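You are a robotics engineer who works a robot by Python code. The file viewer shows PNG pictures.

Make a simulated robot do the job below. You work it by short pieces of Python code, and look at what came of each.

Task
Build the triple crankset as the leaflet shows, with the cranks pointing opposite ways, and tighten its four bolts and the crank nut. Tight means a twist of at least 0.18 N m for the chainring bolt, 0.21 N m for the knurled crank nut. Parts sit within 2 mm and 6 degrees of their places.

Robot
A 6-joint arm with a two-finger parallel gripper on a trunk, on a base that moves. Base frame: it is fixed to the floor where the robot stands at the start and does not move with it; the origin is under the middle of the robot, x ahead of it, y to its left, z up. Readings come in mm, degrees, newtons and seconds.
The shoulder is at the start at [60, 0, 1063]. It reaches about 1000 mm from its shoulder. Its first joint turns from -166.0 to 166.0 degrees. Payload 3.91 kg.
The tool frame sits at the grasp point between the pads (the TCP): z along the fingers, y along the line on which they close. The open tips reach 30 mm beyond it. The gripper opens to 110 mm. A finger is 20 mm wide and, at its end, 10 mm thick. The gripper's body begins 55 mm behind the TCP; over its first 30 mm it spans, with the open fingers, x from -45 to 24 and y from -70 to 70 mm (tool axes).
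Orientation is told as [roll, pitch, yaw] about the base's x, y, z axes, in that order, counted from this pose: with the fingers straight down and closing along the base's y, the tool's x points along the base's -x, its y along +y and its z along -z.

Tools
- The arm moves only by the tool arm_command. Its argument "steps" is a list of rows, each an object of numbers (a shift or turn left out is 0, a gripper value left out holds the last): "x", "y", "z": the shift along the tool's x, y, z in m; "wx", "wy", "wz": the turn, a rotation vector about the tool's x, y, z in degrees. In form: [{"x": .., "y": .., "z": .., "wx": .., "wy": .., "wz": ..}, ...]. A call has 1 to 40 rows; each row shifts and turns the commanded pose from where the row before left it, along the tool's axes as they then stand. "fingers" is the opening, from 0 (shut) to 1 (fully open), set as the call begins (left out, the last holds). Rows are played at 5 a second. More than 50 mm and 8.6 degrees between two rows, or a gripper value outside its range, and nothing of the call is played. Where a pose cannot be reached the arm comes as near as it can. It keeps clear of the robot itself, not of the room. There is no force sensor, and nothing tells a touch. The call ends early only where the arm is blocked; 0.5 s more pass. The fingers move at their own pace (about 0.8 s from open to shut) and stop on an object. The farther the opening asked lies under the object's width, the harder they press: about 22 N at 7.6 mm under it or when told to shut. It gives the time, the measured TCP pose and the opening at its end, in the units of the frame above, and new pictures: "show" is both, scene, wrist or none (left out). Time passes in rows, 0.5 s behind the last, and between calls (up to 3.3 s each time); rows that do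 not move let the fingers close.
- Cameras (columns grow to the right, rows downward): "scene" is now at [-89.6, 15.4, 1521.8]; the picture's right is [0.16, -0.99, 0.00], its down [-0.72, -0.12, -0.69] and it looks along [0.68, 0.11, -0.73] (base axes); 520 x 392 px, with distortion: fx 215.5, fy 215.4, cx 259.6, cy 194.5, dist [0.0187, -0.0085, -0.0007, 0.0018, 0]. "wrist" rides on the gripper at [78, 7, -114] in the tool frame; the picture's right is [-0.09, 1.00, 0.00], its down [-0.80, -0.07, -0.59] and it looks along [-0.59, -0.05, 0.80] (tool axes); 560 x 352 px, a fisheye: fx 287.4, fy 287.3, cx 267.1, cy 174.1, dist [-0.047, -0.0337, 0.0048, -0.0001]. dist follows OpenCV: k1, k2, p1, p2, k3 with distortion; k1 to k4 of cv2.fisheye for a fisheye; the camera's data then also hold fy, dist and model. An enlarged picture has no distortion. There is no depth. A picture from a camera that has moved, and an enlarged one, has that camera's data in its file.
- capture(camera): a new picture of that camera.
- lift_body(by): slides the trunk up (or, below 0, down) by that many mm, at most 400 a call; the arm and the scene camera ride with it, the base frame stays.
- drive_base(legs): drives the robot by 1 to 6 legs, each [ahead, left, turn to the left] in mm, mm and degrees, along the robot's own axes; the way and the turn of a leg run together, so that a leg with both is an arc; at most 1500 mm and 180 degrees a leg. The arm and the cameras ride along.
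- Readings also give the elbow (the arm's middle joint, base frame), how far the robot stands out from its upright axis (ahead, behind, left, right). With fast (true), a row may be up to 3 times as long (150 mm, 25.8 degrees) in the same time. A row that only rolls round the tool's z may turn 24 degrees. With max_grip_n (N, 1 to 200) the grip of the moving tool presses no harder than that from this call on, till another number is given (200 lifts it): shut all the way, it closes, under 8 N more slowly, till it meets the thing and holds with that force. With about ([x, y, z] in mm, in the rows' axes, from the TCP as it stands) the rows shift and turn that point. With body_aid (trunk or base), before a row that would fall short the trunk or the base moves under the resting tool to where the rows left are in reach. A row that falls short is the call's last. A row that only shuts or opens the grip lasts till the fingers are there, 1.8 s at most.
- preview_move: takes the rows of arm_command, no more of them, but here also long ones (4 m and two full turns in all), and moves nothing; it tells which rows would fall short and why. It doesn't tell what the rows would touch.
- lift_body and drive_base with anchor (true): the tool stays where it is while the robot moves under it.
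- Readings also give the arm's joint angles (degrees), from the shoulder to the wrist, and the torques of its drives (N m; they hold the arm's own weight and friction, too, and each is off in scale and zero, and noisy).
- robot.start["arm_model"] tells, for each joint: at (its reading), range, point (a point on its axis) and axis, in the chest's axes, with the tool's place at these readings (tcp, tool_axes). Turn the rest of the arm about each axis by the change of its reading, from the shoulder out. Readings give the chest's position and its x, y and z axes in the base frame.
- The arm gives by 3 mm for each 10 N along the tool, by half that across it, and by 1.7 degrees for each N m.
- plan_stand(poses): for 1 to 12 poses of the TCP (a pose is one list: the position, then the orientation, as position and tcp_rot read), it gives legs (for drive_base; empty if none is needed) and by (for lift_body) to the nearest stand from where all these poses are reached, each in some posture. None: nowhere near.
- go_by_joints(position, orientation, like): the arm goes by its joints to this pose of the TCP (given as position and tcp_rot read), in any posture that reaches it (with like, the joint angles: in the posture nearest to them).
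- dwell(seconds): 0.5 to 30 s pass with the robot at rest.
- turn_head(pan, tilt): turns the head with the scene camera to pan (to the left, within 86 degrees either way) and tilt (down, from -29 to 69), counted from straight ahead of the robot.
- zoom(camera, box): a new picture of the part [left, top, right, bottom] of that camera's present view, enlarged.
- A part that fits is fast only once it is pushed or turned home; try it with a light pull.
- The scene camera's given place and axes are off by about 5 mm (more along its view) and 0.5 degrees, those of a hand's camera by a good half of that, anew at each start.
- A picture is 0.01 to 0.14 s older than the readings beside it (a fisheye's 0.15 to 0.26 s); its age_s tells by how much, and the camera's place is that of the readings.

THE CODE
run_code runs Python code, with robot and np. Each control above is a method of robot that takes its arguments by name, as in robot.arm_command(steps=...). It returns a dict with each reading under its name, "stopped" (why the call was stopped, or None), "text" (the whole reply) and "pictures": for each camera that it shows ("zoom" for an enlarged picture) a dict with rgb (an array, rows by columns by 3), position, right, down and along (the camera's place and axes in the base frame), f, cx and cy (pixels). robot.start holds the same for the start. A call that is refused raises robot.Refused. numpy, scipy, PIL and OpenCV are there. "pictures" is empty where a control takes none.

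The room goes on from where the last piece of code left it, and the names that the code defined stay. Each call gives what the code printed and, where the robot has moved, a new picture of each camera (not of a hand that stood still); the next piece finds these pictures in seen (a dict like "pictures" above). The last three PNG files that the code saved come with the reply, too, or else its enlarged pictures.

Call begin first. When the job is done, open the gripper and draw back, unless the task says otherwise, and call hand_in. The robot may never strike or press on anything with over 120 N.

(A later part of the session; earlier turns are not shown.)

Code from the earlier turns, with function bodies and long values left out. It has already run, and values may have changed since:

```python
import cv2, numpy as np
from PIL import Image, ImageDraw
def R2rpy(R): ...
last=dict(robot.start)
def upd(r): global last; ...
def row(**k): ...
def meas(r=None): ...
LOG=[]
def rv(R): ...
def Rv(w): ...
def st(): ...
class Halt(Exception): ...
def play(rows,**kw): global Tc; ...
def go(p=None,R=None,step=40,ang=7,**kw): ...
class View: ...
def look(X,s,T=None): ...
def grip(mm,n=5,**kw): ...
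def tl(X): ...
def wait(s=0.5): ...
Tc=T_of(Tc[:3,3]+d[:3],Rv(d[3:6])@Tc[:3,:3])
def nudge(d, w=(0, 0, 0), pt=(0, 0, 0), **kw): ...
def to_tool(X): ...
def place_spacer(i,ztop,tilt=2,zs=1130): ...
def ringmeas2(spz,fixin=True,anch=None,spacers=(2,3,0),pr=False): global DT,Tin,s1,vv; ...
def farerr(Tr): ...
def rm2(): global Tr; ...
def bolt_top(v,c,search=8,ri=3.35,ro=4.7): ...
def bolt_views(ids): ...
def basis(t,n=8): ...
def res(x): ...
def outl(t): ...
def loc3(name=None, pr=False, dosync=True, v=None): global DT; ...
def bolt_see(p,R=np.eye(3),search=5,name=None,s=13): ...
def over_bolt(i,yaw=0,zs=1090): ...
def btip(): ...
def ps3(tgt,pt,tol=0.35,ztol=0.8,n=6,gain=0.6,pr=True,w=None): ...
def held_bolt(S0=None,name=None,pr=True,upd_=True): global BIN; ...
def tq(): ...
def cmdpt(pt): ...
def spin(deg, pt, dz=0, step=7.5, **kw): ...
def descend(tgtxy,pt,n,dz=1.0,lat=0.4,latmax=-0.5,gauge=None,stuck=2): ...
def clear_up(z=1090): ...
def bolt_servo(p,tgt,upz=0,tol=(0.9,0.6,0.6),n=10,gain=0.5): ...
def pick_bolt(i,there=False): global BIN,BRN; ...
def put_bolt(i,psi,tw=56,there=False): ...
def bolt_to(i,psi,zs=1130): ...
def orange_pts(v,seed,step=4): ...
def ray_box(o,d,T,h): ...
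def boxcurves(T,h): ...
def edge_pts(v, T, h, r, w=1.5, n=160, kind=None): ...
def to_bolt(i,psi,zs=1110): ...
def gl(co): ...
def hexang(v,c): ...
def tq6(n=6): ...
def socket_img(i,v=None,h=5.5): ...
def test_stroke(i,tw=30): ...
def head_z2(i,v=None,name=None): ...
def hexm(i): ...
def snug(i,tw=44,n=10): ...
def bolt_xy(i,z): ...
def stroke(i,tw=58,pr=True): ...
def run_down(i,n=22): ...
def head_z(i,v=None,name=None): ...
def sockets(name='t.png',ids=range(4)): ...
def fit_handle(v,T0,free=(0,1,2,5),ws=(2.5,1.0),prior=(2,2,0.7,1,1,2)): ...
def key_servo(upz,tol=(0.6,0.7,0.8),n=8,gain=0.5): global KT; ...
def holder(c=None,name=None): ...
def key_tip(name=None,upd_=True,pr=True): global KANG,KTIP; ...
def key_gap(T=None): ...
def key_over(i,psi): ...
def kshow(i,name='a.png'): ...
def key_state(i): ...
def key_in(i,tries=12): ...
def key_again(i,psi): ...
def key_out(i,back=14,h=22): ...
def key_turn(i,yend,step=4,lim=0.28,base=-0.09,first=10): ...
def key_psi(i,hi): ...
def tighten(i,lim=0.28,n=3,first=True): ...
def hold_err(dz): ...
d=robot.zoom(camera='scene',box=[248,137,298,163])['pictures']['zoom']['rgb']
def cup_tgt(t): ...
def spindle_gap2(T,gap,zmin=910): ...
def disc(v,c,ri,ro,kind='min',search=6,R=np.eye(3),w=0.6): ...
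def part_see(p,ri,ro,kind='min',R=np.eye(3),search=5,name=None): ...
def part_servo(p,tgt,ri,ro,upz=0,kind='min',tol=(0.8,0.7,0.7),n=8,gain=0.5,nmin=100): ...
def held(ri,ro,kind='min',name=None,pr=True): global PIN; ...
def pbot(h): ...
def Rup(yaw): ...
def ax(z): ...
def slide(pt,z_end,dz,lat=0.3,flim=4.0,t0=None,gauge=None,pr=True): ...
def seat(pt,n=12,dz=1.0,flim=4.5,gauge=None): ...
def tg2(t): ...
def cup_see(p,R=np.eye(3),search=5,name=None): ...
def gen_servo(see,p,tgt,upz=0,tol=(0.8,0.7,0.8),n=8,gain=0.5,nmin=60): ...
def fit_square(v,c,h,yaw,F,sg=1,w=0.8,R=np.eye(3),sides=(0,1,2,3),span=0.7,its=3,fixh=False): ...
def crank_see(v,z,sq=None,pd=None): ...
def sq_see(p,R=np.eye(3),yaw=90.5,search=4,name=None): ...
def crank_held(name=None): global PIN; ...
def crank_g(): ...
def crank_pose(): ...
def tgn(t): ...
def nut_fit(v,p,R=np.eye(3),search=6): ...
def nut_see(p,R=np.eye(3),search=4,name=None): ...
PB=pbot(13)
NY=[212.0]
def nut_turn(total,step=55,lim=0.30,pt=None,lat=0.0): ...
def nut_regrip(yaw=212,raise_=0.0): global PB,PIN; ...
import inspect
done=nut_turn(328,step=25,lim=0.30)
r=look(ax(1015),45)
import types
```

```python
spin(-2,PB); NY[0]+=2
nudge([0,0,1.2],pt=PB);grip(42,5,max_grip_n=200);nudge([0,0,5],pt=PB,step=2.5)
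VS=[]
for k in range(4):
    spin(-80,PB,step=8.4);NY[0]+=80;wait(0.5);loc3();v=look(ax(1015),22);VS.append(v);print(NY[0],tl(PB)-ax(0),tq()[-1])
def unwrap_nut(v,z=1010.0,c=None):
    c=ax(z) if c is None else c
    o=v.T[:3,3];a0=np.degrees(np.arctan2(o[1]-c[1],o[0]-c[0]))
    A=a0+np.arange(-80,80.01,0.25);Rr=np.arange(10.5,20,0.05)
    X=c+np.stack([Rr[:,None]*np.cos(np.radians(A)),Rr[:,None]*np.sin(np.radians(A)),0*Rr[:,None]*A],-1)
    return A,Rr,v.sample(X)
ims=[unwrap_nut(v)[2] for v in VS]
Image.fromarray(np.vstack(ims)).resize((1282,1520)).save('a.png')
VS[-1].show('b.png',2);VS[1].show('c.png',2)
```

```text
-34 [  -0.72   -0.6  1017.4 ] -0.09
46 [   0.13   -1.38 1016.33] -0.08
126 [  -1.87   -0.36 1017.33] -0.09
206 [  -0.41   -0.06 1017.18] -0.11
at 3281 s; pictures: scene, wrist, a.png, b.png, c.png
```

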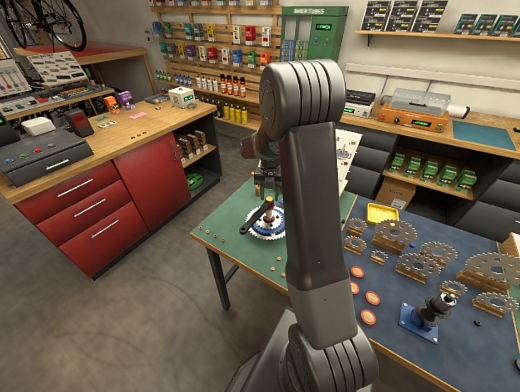

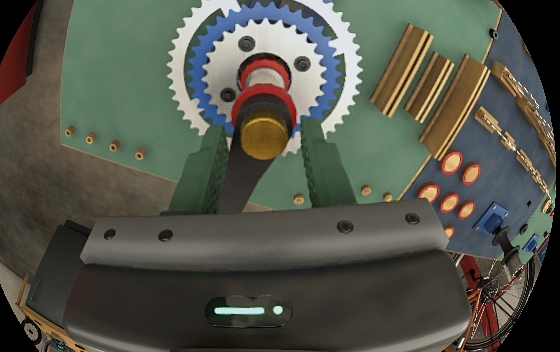

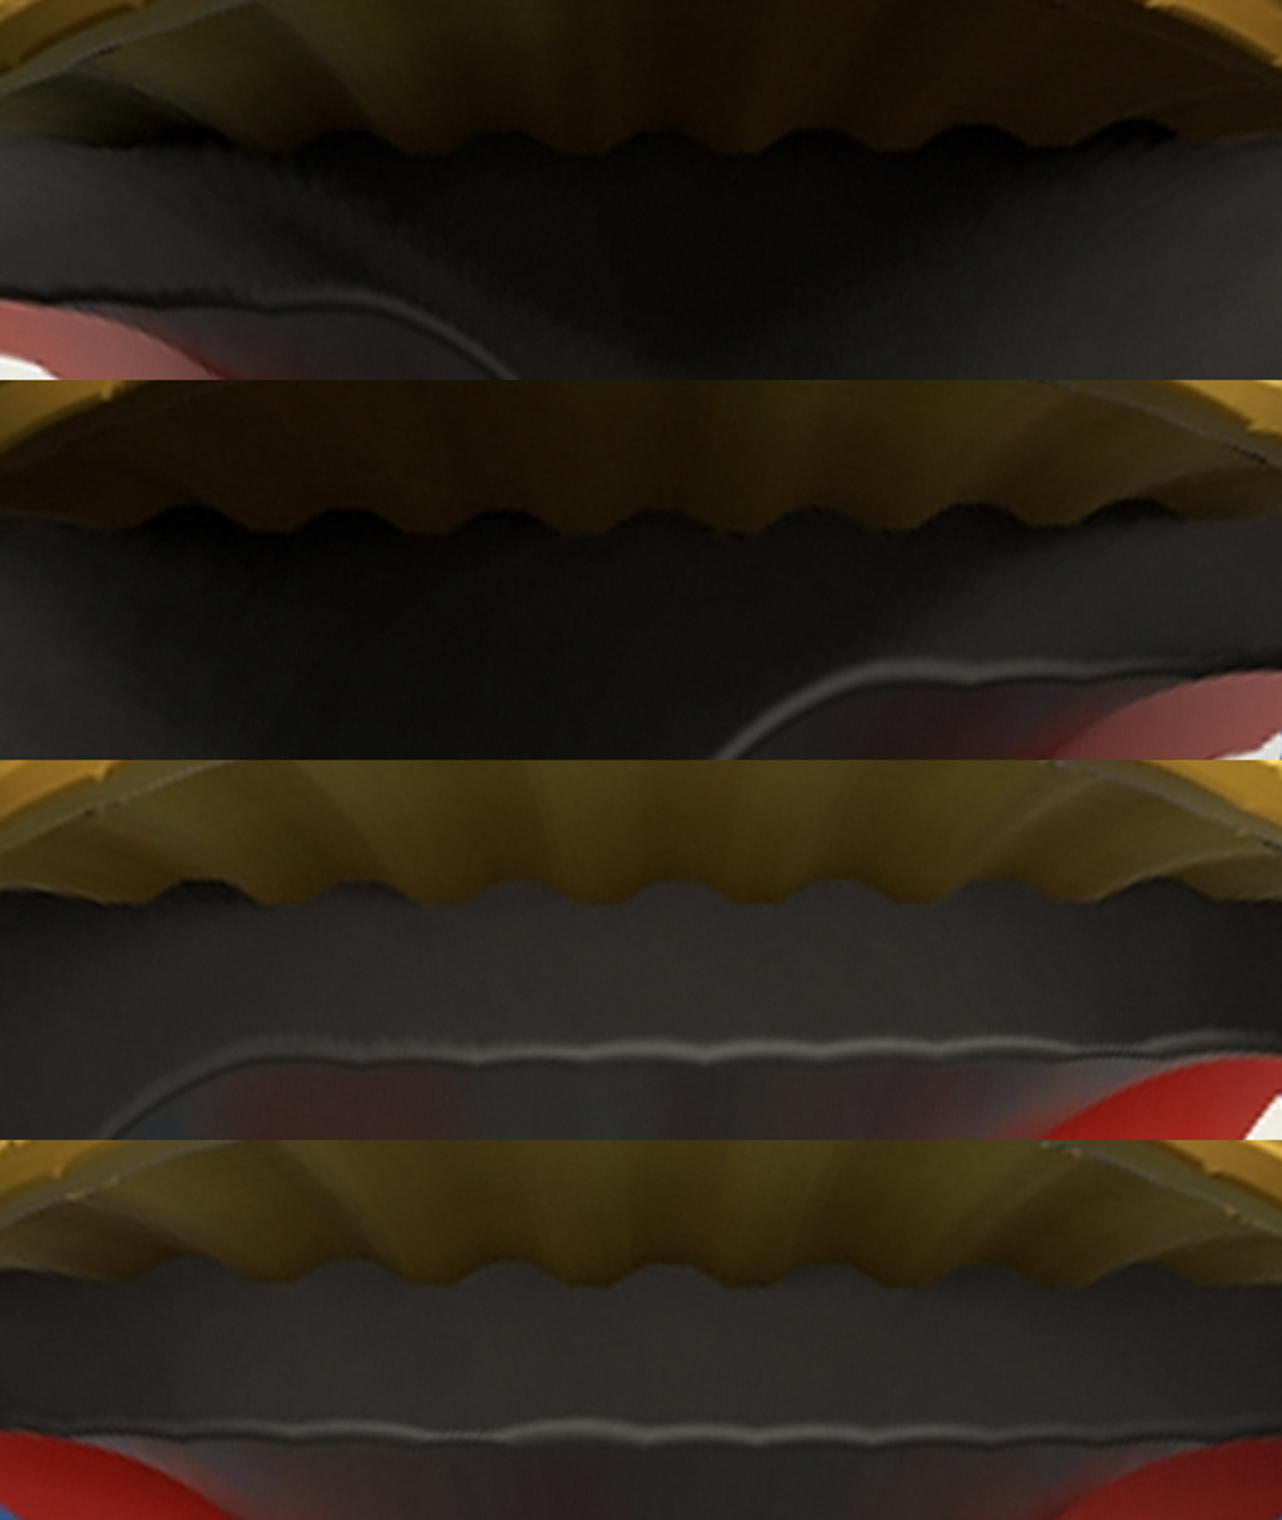

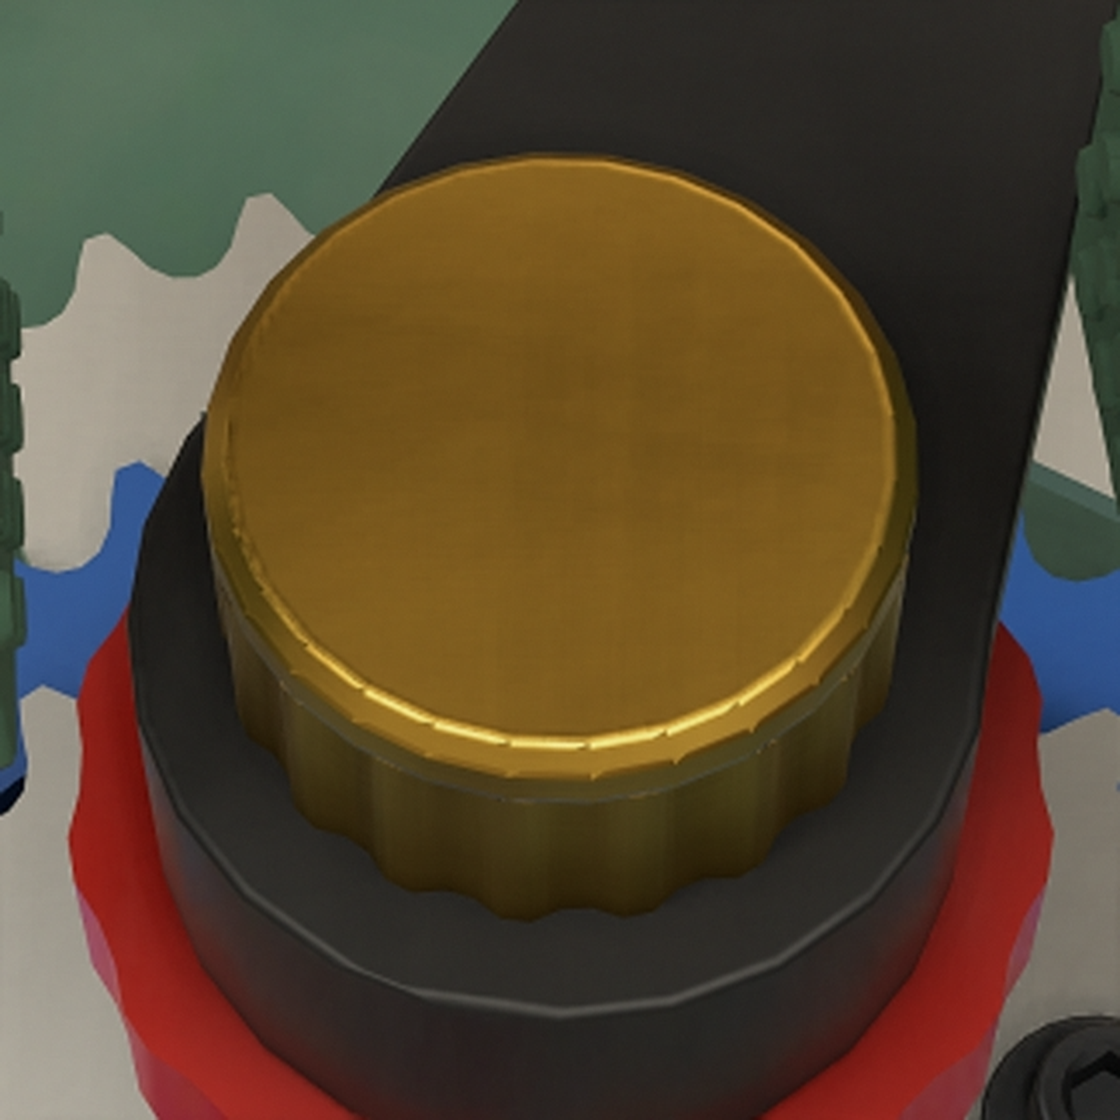

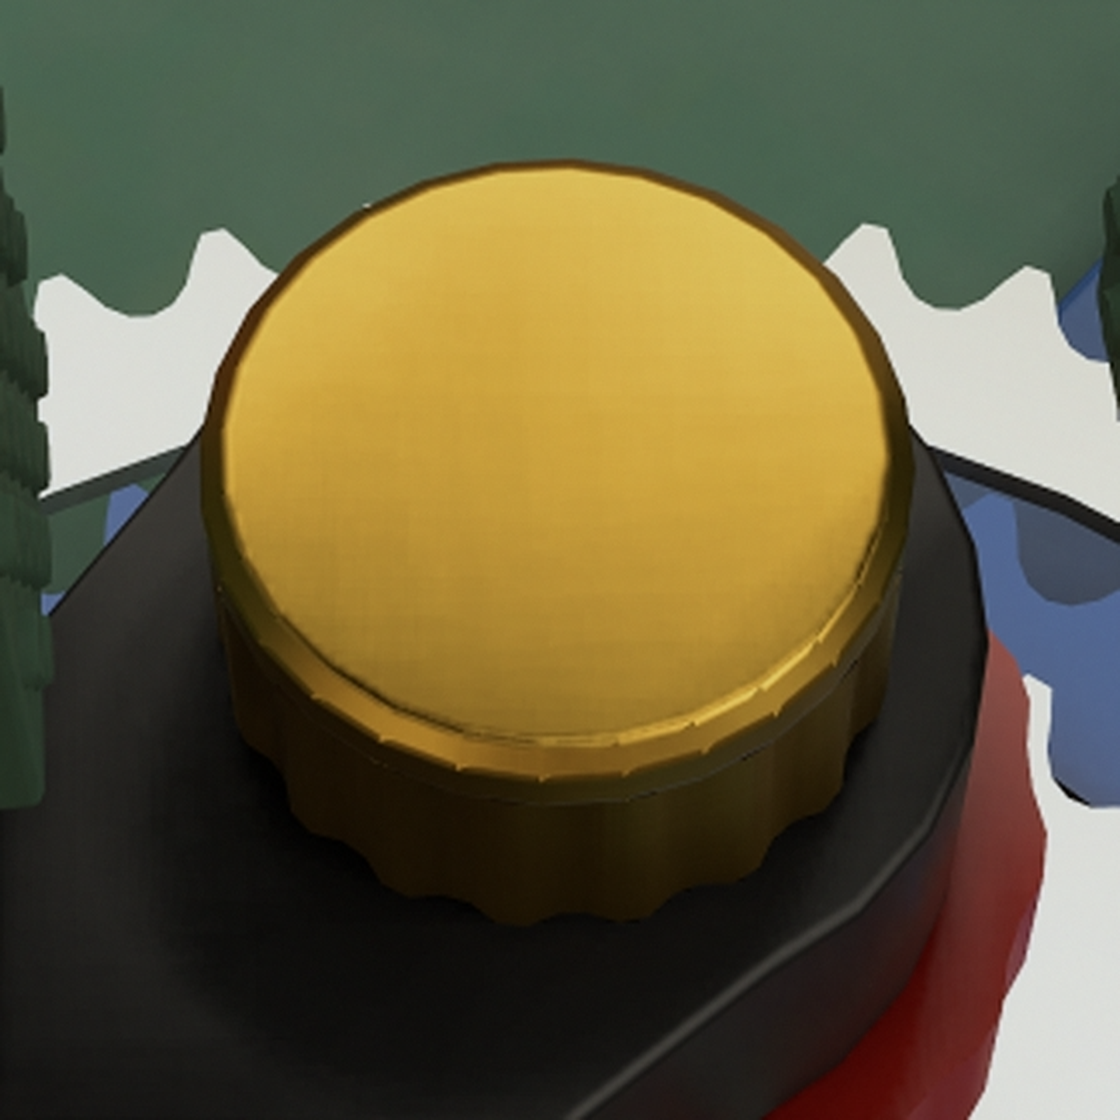

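```python
def flute(v=None):
    v=v or look(ax(1015),22)
    A,Rr,im=unwrap_nut(v);im=im.astype(float)
    g=(im[...,0]-im[...,2])/(im.sum(-1)+25)
    m=np.abs(A-A.mean())<=40.01;rows=(Rr>12.3)&(Rr<15.5)
    gg=g[rows][:,m];top=np.median(g[(Rr>11.8)&(Rr<12.6)][:,m],0);bot=np.median(g[(Rr>15.3)&(Rr<16.2)][:,m],0)
    f=((gg-bot)/(top-bot+1e-6)>0.5).sum(0)*0.05+12.3
    a=np.radians(A[m]);M=np.c_[np.cos(18*a),np.sin(18*a),np.ones(len(a)),a-a.mean(),(a-a.mean())**2]
    c=np.linalg.lstsq(M,f,rcond=None)[0]
    return np.degrees(np.arctan2(c[1],c[0]))/18,np.hypot(c[0],c[1]),c[2]
print([np.round(flute(v),2) for v in VS])
def tqm(n=5):
    o=[]
    for i in range(n):
        upd(robot.capture(camera='wrist')) if False else None
        r_=robot.capture(camera='wrist');o.append(r_['joint torques'])
    return np.mean(o,0),np.std(o,0)
print(tqm(8))
spin(NY[0]-212,PB);NY[0]=212
PB0=np.array([0,0,30.9])
ps3(ax(1013),PB0,tol=0.7,ztol=1.2,n=3,gain=0.5,pr=False);d=ps3(ax(1010.0),PB0,tol=0.4,ztol=0.4,n=10,gain=0.4,pr=False)
print(d,tqm(8),flute())
grip(0,8,max_grip_n=200);loc3();PB=to_tool(ax(1010));print(PB,last['finger_gap'],tqm(8),flute())
look(ax(1015),30).show('a.png',2)
```

```text
[array([-6.72,  0.34, 14.06]), array([-6.73,  0.33, 14.07]), array([-6.58,  0.34, 13.82]), array([-6.04,  0.34, 13.88])]
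Traceback (most recent call last):
  File "code215", line 18, in <module>
    print(tqm(8))
          ~~~^^^
  File "code215", line 16, in tqm
    r_=robot.capture(camera='wrist');o.append(r_['joint torques'])
                                              ~~^^^^^^^^^^^^^^^^^
KeyError: 'joint torques'
at 3281 s; pictures: none, as the robot has not moved
```

```python
def tqm(n=5):
    o=[]
    for i in range(n): wait(0.5);o.append(tq())
    return np.mean(o,0),np.std(o,0)
print(tqm(8))
spin(NY[0]-212,PB);NY[0]=212
PB0=np.array([0,0,30.9])
ps3(ax(1013),PB0,tol=0.7,ztol=1.2,n=3,gain=0.5,pr=False);d=ps3(ax(1010.0),PB0,tol=0.4,ztol=0.4,n=10,gain=0.4,pr=False)
print(d,tqm(8),flute())
grip(0,8,max_grip_n=200);loc3();PB=to_tool(ax(1010));print(PB,last['finger_gap'],tqm(8),flute())
look(ax(1015),30).show('a.png',2)
```

```text
(array([ -0.46, -19.53,   0.32,  -7.97,  -0.57,  -0.09,  -0.1 ]), array([0.04, 0.04, 0.04, 0.04, 0.  , 0.01, 0.01]))
[-0.01 -0.04  0.92] (array([ -0.55, -19.66,   0.35,  -7.86,  -0.54,  -0.08,  -0.1 ]), array([0.04, 0.08, 0.06, 0.03, 0.  , 0.01, 0.01])) (np.float64(-5.814390257593112), np.float64(0.336066686200637), np.float64(13.980396002204497))
[-0.2   0.02 30.59] 26.8 (array([  1.05, -20.04,   0.32,  -7.86,  -1.08,  -0.01,  -0.08]), array([0.02, 0.04, 0.05, 0.04, 0.01, 0.01, 0.02])) (np.float64(-5.783669814904753), np.float64(0.3360738744075833), np.float64(13.960649818186182))
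at 3308 s; pictures: scene, wrist, a.png
```

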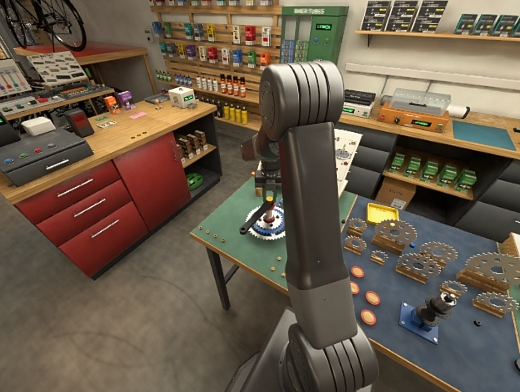

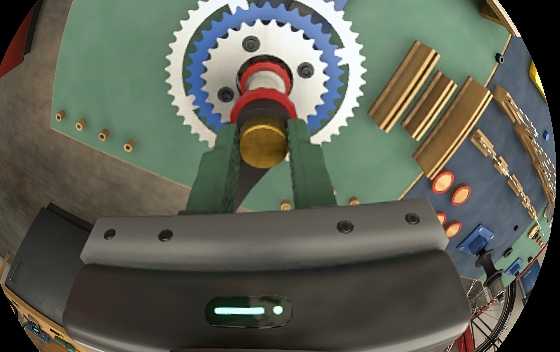

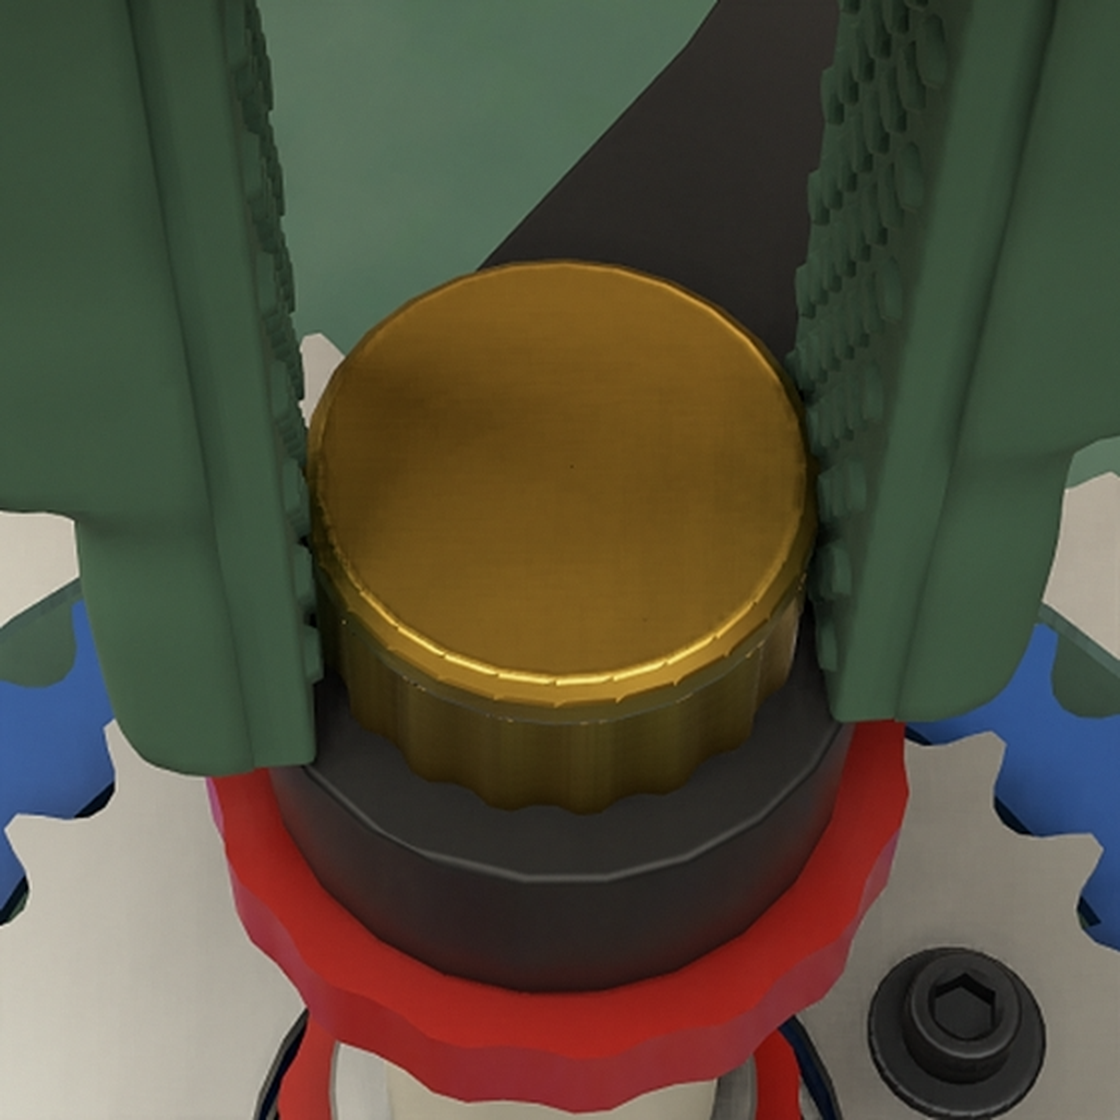

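```python
PH=[flute()[0]];NR=[0.0]
def fine(n,s=2.0,lim=0.33,dz=True):
    for i in range(n):
        spin(s,PB,dz=0);NY[0]-=s;t0=tq();g0=last['finger_gap'];wait(0.5);t1=tq();loc3();ph=flute()[0]
        dph=-((ph-PH[0]+ (s/2) +10)%20-10-(s/2));PH[0]=ph;NR[0]+=dph
        m=(t0[-1]+t1[-1])/2+0.10
        print('yaw %.0f nut +%.1f =%.1f'%(NY[0],dph,NR[0]),'tq %.2f %.2f'%(t0[-1]+0.1,t1[-1]+0.1),'gap',g0,last['finger_gap'],(tl(PB)-ax(0)).round(2),'J6',last['joint angles'][-1],'t',t1[[0,1,3,4,5]])
        if m>lim: return True
fine(16)
```

```text
yaw 210 nut +0.9 =0.9 tq 0.18 0.08 gap 26.9 26.9 [  -0.32   -0.16 1009.89] J6 -160.8 t [  0.55 -19.71  -7.23  -1.1    0.51]
yaw 208 nut +0.1 =1.0 tq 0.17 0.20 gap 26.9 26.9 [  -0.48   -0.24 1009.83] J6 -158.7 t [  0.68 -19.76  -8.31  -1.11  -0.08]
yaw 206 nut +0.3 =1.3 tq 0.21 0.13 gap 26.9 27.0 [  -0.28   -0.15 1010.18] J6 -157.0 t [  0.86 -20.04  -7.85  -0.8    0.03]
yaw 204 nut +0.3 =1.6 tq 0.16 0.13 gap 26.9 27.1 [  -0.42   -0.17 1009.93] J6 -154.7 t [  0.67 -19.81  -8.17  -1.08   0.12]
yaw 202 nut +0.3 =1.9 tq 0.16 0.21 gap 27.0 26.8 [  -0.46   -0.19 1009.94] J6 -152.8 t [  0.73 -20.21  -7.77  -1.17  -0.21]
yaw 200 nut +0.2 =2.1 tq 0.14 0.19 gap 26.8 26.9 [  -0.44   -0.14 1010.24] J6 -150.8 t [  0.73 -20.2   -7.76  -1.17   0.03]
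yaw 198 nut +0.2 =2.4 tq 0.22 0.00 gap 26.8 27.0 [  -0.37   -0.12 1010.2 ] J6 -148.8 t [  0.85 -20.11  -7.87  -0.63  -0.04]
yaw 196 nut +0.2 =2.6 tq 0.16 0.10 gap 27.0 27.2 [  -0.28   -0.06 1009.99] J6 -146.9 t [  0.78 -19.9   -7.94  -0.92   0.15]
yaw 194 nut +0.1 =2.7 tq 0.22 0.20 gap 27.1 27.1 [  -0.23   -0.04 1010.1 ] J6 -145.2 t [  0.92 -20.16  -7.71  -0.95   0.07]
yaw 192 nut +0.4 =3.0 tq 0.22 0.11 gap 27.1 26.8 [  -0.11   -0.02 1010.09] J6 -143.0 t [  0.94 -20.18  -7.72  -0.62  -0.14]
yaw 190 nut +0.4 =3.5 tq 0.19 0.20 gap 26.8 26.8 [   0.07   -0.04 1010.24] J6 -140.8 t [  0.79 -20.1   -8.04  -0.78   0.13]
yaw 188 nut +0.1 =3.6 tq 0.19 0.16 gap 26.8 26.8 [  -0.06    0.04 1010.  ] J6 -138.7 t [  0.79 -19.63  -7.28  -0.81   0.61]
yaw 186 nut +0.9 =4.5 tq 0.17 0.25 gap 27.1 26.9 [  -0.17   -0.1  1010.24] J6 -137.0 t [  0.88 -20.09  -6.75  -1.03   0.49]
yaw 184 nut +0.3 =4.8 tq 0.22 0.19 gap 27.2 26.9 [  -0.34   -0.12 1010.28] J6 -135.1 t [  0.9  -19.94  -6.9   -0.86   0.67]
yaw 182 nut +-0.0 =4.8 tq 0.21 0.20 gap 26.9 26.9 [  -0.32   -0.06 1010.25] J6 -132.8 t [  1.07 -19.82  -7.65  -1.02   0.08]
yaw 180 nut +0.2 =5.0 tq 0.17 0.19 gap 26.9 26.9 [  -0.11    0.01 1010.4 ] J6 -130.7 t [  2.23 -19.83  -6.49  -1.33   0.76]
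at 3332 s; pictures: scene, wrist, 8066_zoom.png, 8071_zoom.png, 8072_zoom.png
```

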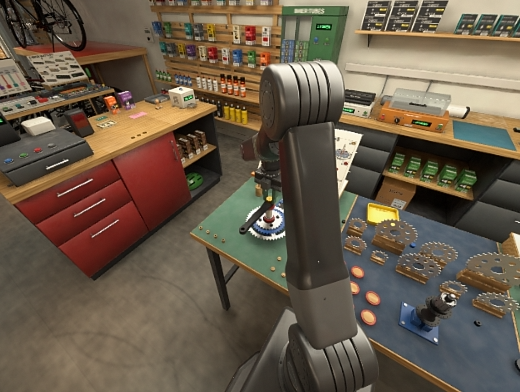

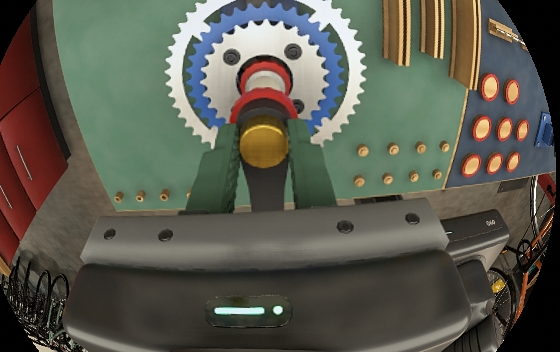

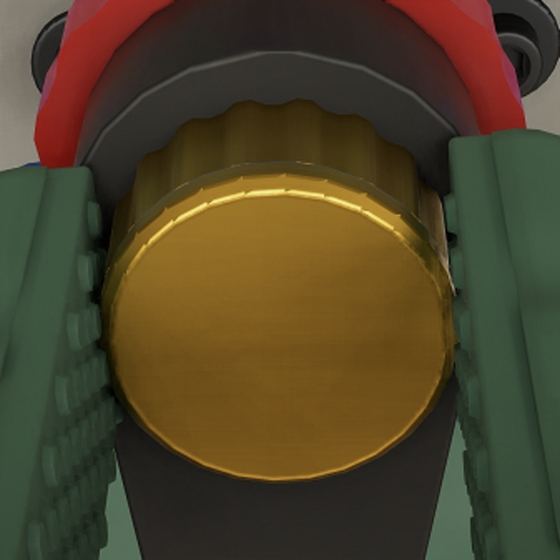

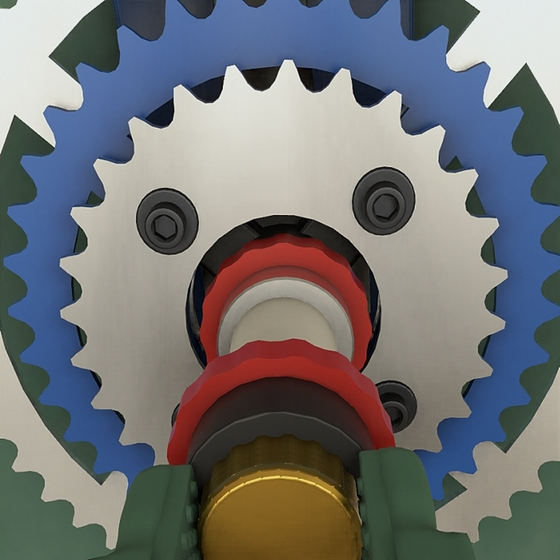

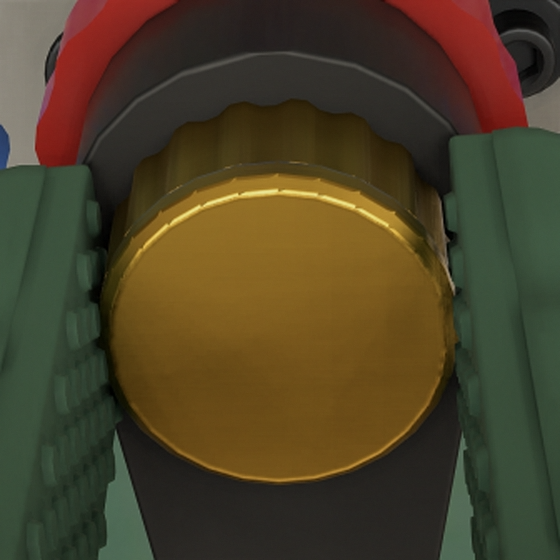

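```python
print(len(LOG))
lag=np.array([rv(L[1][:3,:3]@L[0][:3,:3].T)[2] for L in LOG]);t6=np.array([L[3][-1] for L in LOG]);gp=np.array([L[4] for L in LOG]);up=np.array([L[0][2,2] for L in LOG])
W,H=1400,700
im=Image.new('RGB',(W,H),'white');d=ImageDraw.Draw(im)
n0=max(0,len(LOG)-1400)
for y in np.arange(-1,2.01,0.5): d.line([(0,450-y*200),(W,450-y*200)],fill=(220,220,220));d.text((0,450-y*200),'%.1f'%y,fill='black')
for i in range(n0,len(LOG)):
    x=i-n0
    if up[i]<-0.99:
        d.ellipse([x-1,450-lag[i]*200-1,x+1,450-lag[i]*200+1],fill='blue');y=450-(t6[i]+0.1)*3*200;d.ellipse([x-1,y-1,x+1,y+1],fill='red')
im.save('a.png')
m=(up<-0.99)
for lo,hi in [(-0.05,0.03),(0.03,0.08),(0.08,0.13),(0.13,0.18),(0.18,0.23),(0.23,0.28),(0.28,0.4)]:
    for nm,mm in (('key',m&(gp<25)),('nut',m&(gp>26)&(gp<28)&(np.arange(len(LOG))>len(LOG)-200))):
        k=mm&(t6+0.1>=lo)&(t6+0.1<hi)
        if k.sum(): print(nm,lo,hi,k.sum(),'tq %.3f lag %.2f sd %.2f'%((t6[k]+0.1).mean(),lag[k].mean(),lag[k].std()))
print(robot.start['text'][:3000])
```

```text
2042
key -0.05 0.03 688 tq -0.012 lag -0.11 sd 0.14
nut -0.05 0.03 34 tq -0.008 lag -0.15 sd 0.14
key 0.03 0.08 261 tq 0.038 lag -0.10 sd 0.15
nut 0.03 0.08 28 tq 0.040 lag -0.11 sd 0.15
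key 0.08 0.13 10 tq 0.089 lag -0.07 sd 0.09
nut 0.08 0.13 4 tq 0.100 lag 0.04 sd 0.19
nut 0.13 0.18 14 tq 0.159 lag 0.43 sd 0.20
nut 0.18 0.23 11 tq 0.206 lag 0.57 sd 0.18
clock: 0.0
position: [79.7, 448.8, 1236.8]
tcp_rot: [-0.1, -0.1, -0.1]
finger_gap: 109.7
joint angles: [-95.8, 17.6, 0.0, 71.8, 0.0, 90.6, 95.8]
joint torques: [-0.66, -13.41, 0.34, -9.95, -0.66, -0.05, -0.11]
elbow: [49.6, 81.0, 1486.0]
trunk travel left (down, up): [-478.0, 62.0]
robot x, y, heading: [1.3, -0.4, 0.1]
stands out: [280.0, 280.0, 519.0, 280.0]
chest position: [-0.1, 1.6, 1063.6]
chest axes: [[1.0, 0.0, 0.0006], [0.0, 1.0, -0.0013], [-0.0006, 0.0013, 1.0]]
head pan, tilt: [9.4, 46.7]
at 3332 s; pictures: a.png
```

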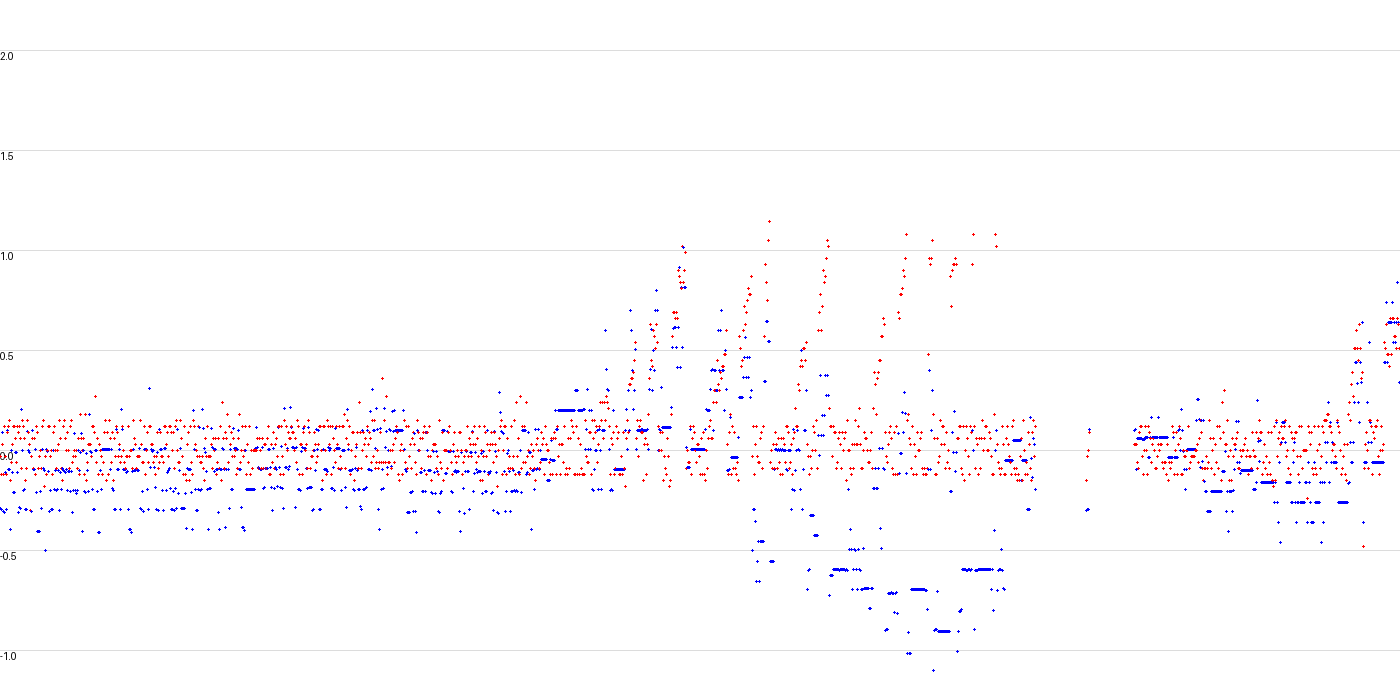

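```python
def fine(n,s=2.0,lim=0.45,step=8.4,pr=True):
    o=[]
    for i in range(n):
        spin(s,PB,dz=0,step=step);NY[0]-=s;t0=tq();g0=last['finger_gap'];lg=rv(meas()[:3,:3]@Tc[:3,:3].T)[2];wait(0.5);t1=tq();loc3();ph=flute()[0]
        h=min(s/2,7);dph=-((ph-PH[0]+h+10)%20-10-h);PH[0]=ph;NR[0]+=dph
        m=(t0[-1]+t1[-1])/2+0.10;p=tl(PB)-ax(0);o.append((dph,m,lg))
        if pr: print('yaw %.0f nut %+.1f =%.1f'%(NY[0],dph,NR[0]),'tq %.2f %.2f'%(t0[-1]+0.1,t1[-1]+0.1),'lag %.2f'%lg,'gap',g0,last['finger_gap'],p.round(2),'J6',last['joint angles'][-1])
        if m>lim or np.hypot(*p[:2])>2.5 or p[2]>1013: print('stop');break
    return np.array(o)
o=fine(16,8.0);print(o.mean(0))
look(ax(1015),30).show('a.png',1.5)
```

```text
yaw 172 nut +0.4 =5.3 tq 0.16 0.12 lag 0.34 gap 27.1 27.0 [  -0.18    0.02 1010.43] J6 -122.6
yaw 164 nut +1.2 =6.5 tq 0.21 0.18 lag 0.44 gap 27.1 27.0 [   0.5    -0.24 1010.31] J6 -114.8
yaw 156 nut -0.2 =6.3 tq 0.19 0.06 lag 0.54 gap 27.2 27.2 [   0.42   -0.21 1010.63] J6 -107.2
yaw 148 nut +0.3 =6.6 tq 0.13 0.19 lag 0.54 gap 26.8 26.8 [  -0.09    0.04 1010.58] J6 -98.5
yaw 140 nut +0.6 =7.2 tq 0.23 0.19 lag 0.74 gap 27.3 26.9 [   0.     -0.08 1010.96] J6 -90.5
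yaw 132 nut +0.1 =7.2 tq 0.02 0.00 lag 0.24 gap 26.9 26.9 [  -0.81    0.8  1010.69] J6 -82.7
yaw 124 nut +0.6 =7.8 tq 0.12 0.16 lag 0.54 gap 27.2 27.1 [   0.28   -0.68 1011.02] J6 -75.2
yaw 116 nut +2.0 =9.8 tq 0.24 0.19 lag 0.54 gap 27.0 27.1 [   0.52   -1.39 1010.72] J6 -66.8
yaw 108 nut +0.9 =10.7 tq 0.19 0.15 lag 0.34 gap 27.3 27.1 [  -0.03   -0.58 1010.81] J6 -58.7
yaw 100 nut +0.1 =10.7 tq 0.19 0.17 lag 0.64 gap 27.6 26.9 [   0.1    -1.32 1010.44] J6 -50.7
yaw 92 nut -0.1 =10.7 tq 0.17 0.08 lag 0.24 gap 27.2 27.0 [  -0.04   -1.61 1010.51] J6 -42.6
yaw 84 nut +0.7 =11.4 tq 0.16 0.16 lag 0.34 gap 27.0 27.0 [  -0.45   -2.03 1010.77] J6 -35.1
yaw 76 nut -0.1 =11.3 tq 0.22 0.21 lag 0.64 gap 27.4 26.9 [  -0.64   -2.02 1010.38] J6 -27.4
yaw 68 nut +1.3 =12.6 tq 0.22 0.18 lag 0.64 gap 26.9 26.9 [  -0.92   -1.8  1010.43] J6 -19.2
yaw 60 nut +0.1 =12.7 tq 0.16 0.09 lag 0.44 gap 27.1 27.0 [  -0.94   -1.33 1010.31] J6 -11.2
yaw 52 nut +0.7 =13.4 tq 0.23 0.26 lag 0.33 gap 27.0 27.0 [  -1.33   -1.31 1010.43] J6 -3.2
[0.53 0.16 0.47]
at 3357 s; pictures: scene, wrist, a.png
```

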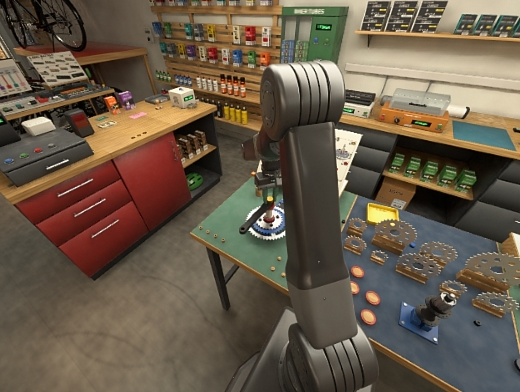

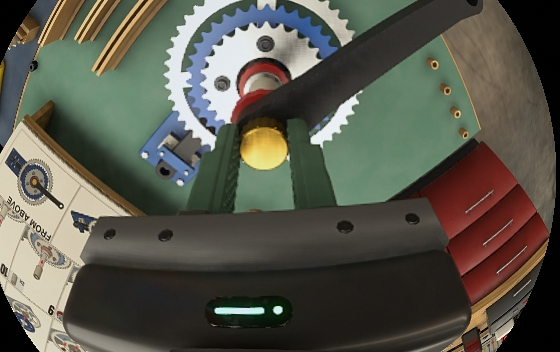

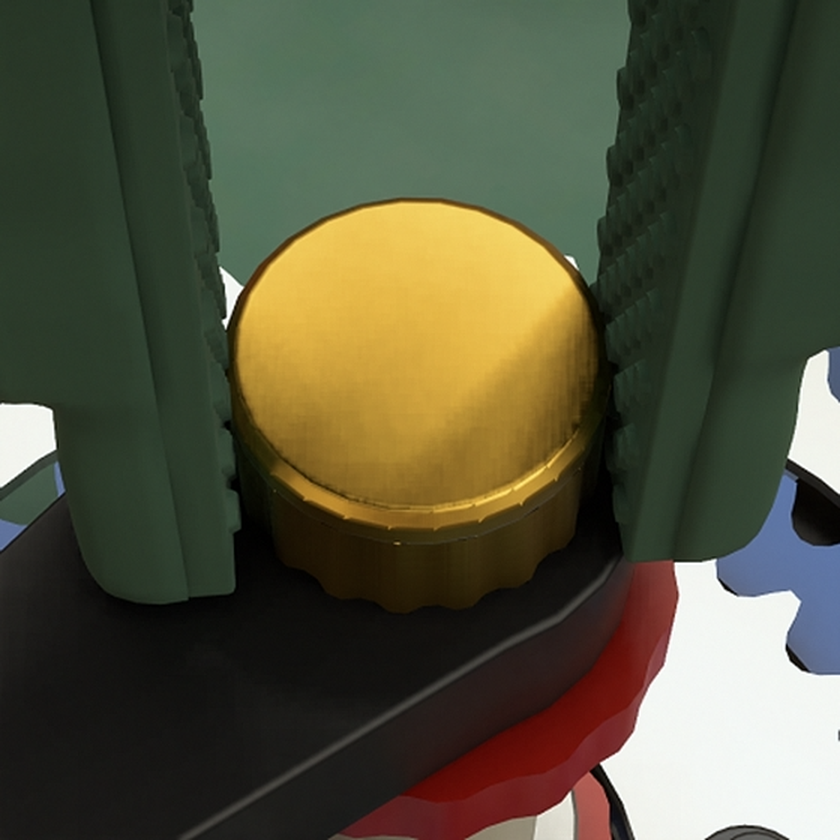

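```python
for i in range(6):
    o=[]
    for k in range(6): wait(0.5);o.append((tq()[-1]+0.1,last['finger_gap']))
    loc3();print(np.round(o,2).T.tolist(),'phase %.2f'%flute()[0],(tl(PB)-ax(0)).round(2))
```

```text
[[0.16, 0.06, 0.09, 0.11, 0.08, 0.07], [27.0, 27.0, 27.0, 26.7, 26.7, 26.7]] phase 1.11 [  -1.3    -1.4  1010.41]
[[0.06, 0.05, 0.03, 0.05, 0.05, 0.04], [26.7, 26.7, 26.7, 26.7, 26.7, 26.7]] phase 1.05 [  -1.32   -1.37 1010.48]
[[0.07, 0.05, 0.04, 0.03, 0.05, 0.05], [26.7, 26.7, 26.7, 26.7, 26.7, 26.7]] phase 1.09 [  -1.3    -1.39 1010.48]
[[0.05, 0.07, 0.01, 0.01, 0.01, 0.09], [26.7, 26.7, 26.7, 26.7, 26.7, 26.7]] phase 1.03 [  -1.33   -1.35 1010.48]
[[0.06, 0.08, 0.04, -0.02, 0.05, 0.07], [26.7, 26.7, 26.7, 26.7, 26.7, 26.7]] phase 0.99 [  -1.3    -1.33 1010.47]
[[0.01, 0.03, 0.03, 0.04, 0.01, 0.02], [26.7, 26.7, 26.7, 26.7, 26.7, 26.7]] phase 0.95 [  -1.32   -1.31 1010.44]
at 3378 s; pictures: scene, wrist, 8221_zoom.png, 8230_zoom.png, 8231_zoom.png
```

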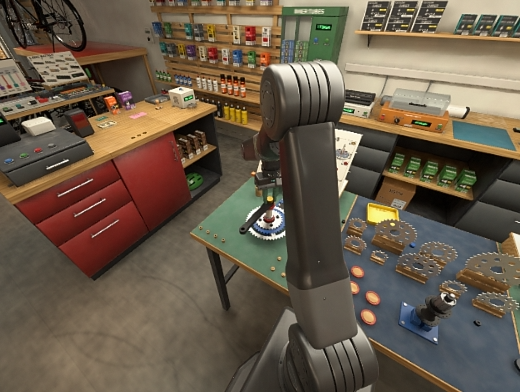

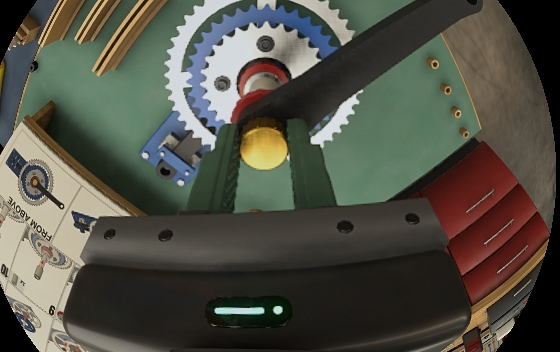

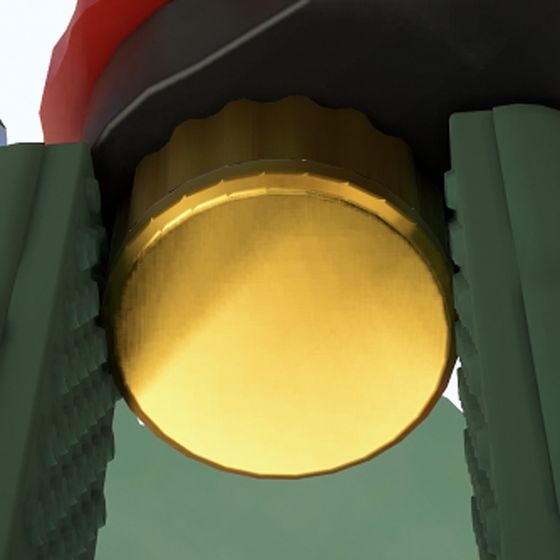

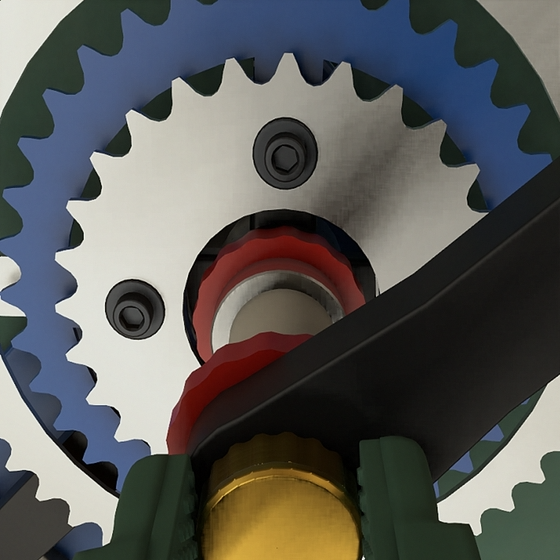

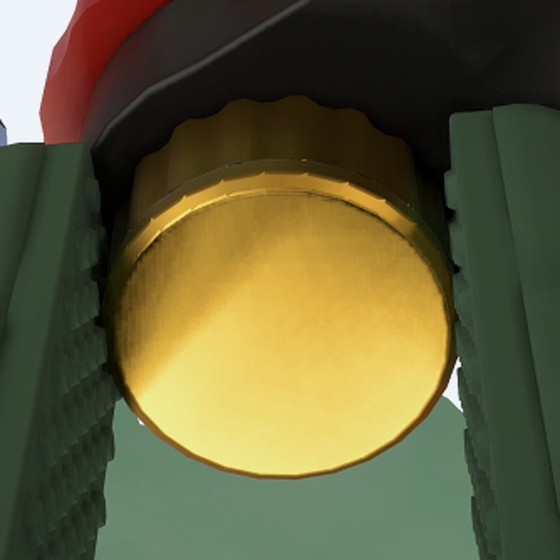

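```python
def regrip2(yaw=212,h=30.9,tilt=(0,0),off=(0,0)):
    global PB
    nudge([0,0,0.4],pt=PB);grip(42,4);nudge([0,0,5],pt=PB,step=2.5);spin(NY[0]-yaw,PB,step=8.4);NY[0]=yaw
    PB0=np.array([off[0],off[1],h]);R=Rup(yaw)@Rv([tilt[0],tilt[1],0]);p=cmdpt(PB0);go(p-R@PB0,R)
    ps3(ax(1013),PB0,tol=0.7,ztol=1.2,n=3,gain=0.5,pr=False);d=ps3(ax(1010.0),PB0,tol=0.4,ztol=0.6,n=8,gain=0.4,pr=False)
    if np.hypot(*d[:2])>1.0: raise Halt('off the nut')
    ph=flute()[0];dph=-((ph-PH[0]+10)%20-10);PH[0]=ph;NR[0]+=dph
    grip(0,6);loc3();PB=to_tool(ax(1010));print('regrip',d,'PB',PB,'gap',last['finger_gap'],'nut %+.1f =%.1f'%(dph,NR[0]))
    if not 25.5<last['finger_gap']<29.5: raise Halt('gap')
def rolls(n,s=16.,rows=1,pr=True,h=7,**kw):
    o=[]
    for i in range(n):
        play([row(wz=s)]*rows,**kw);NY[0]-=s*rows;t0=tq();g0=last['finger_gap'];lg=rv(meas()[:3,:3]@Tc[:3,:3].T)[2];wait(0.5);t1=tq();loc3();ph=flute()[0]
        dph=-((ph-PH[0]+h+10)%20-10-h);PH[0]=ph;NR[0]+=dph
        m=(t0[-1]+t1[-1])/2+0.10;p=tl(PB)-ax(0);o.append((dph,m,lg))
        if pr: print('yaw %.0f nut %+.1f =%.1f'%(NY[0],dph,NR[0]),'tq %.2f %.2f'%(t0[-1]+0.1,t1[-1]+0.1),'lag %.2f'%lg,'gap',g0,last['finger_gap'],p.round(2),'J6',last['joint angles'][-1])
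        if m>0.45 or np.hypot(*p[:2])>3 or p[2]>1013.5: print('stop');break
    return np.array(o)
regrip2()
print(rv(Tc[:3,:3]@Rv([0,0,5])@Tc[:3,:3].T))
o=rolls(10,16);print(o.mean(0))
look(ax(1015),30).show('a.png',1.5)
```

```text
regrip [ 0.18 -0.1  -0.41] PB [-0.47  0.03 31.61] gap 27.0 nut -0.7 =12.7
[ 0.02 -0.   -5.  ]
yaw 196 nut +0.2 =12.9 tq 0.15 0.17 lag 0.44 gap 27.1 26.9 [   0.69    0.18 1010.1 ] J6 -146.7
yaw 180 nut +0.5 =13.4 tq 0.24 0.08 lag 0.34 gap 26.9 26.9 [  -0.48    0.02 1009.82] J6 -130.4
yaw 164 nut +0.9 =14.3 tq 0.22 0.21 lag 0.53 gap 27.3 27.2 [  -0.52    0.01 1010.11] J6 -114.6
yaw 148 nut -0.3 =14.0 tq 0.18 0.14 lag 0.54 gap 27.3 27.1 [  -0.05   -0.   1010.09] J6 -98.8
yaw 132 nut +0.4 =14.4 tq 0.20 0.09 lag 0.54 gap 27.2 27.1 [  -0.84    0.81 1009.94] J6 -82.8
yaw 116 nut +0.4 =14.8 tq 0.24 0.05 lag 0.14 gap 27.2 26.7 [  -0.22    0.38 1009.94] J6 -66.1
yaw 100 nut +2.1 =16.9 tq 0.13 0.19 lag 0.34 gap 27.4 27.3 [  -0.44    1.69 1010.22] J6 -50.7
yaw 84 nut +0.1 =17.0 tq 0.23 0.15 lag 0.34 gap 27.3 27.2 [  -0.      0.95 1010.15] J6 -34.3
yaw 68 nut +0.3 =17.4 tq 0.21 0.10 lag 0.34 gap 27.2 27.0 [   0.62    1.92 1010.09] J6 -18.5
yaw 52 nut +1.1 =18.4 tq 0.19 0.06 lag 0.44 gap 27.1 27.1 [   0.35    0.84 1010.5 ] J6 -2.5
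[0.58 0.16 0.4 ]
at 3412 s; pictures: scene, wrist, a.png
```

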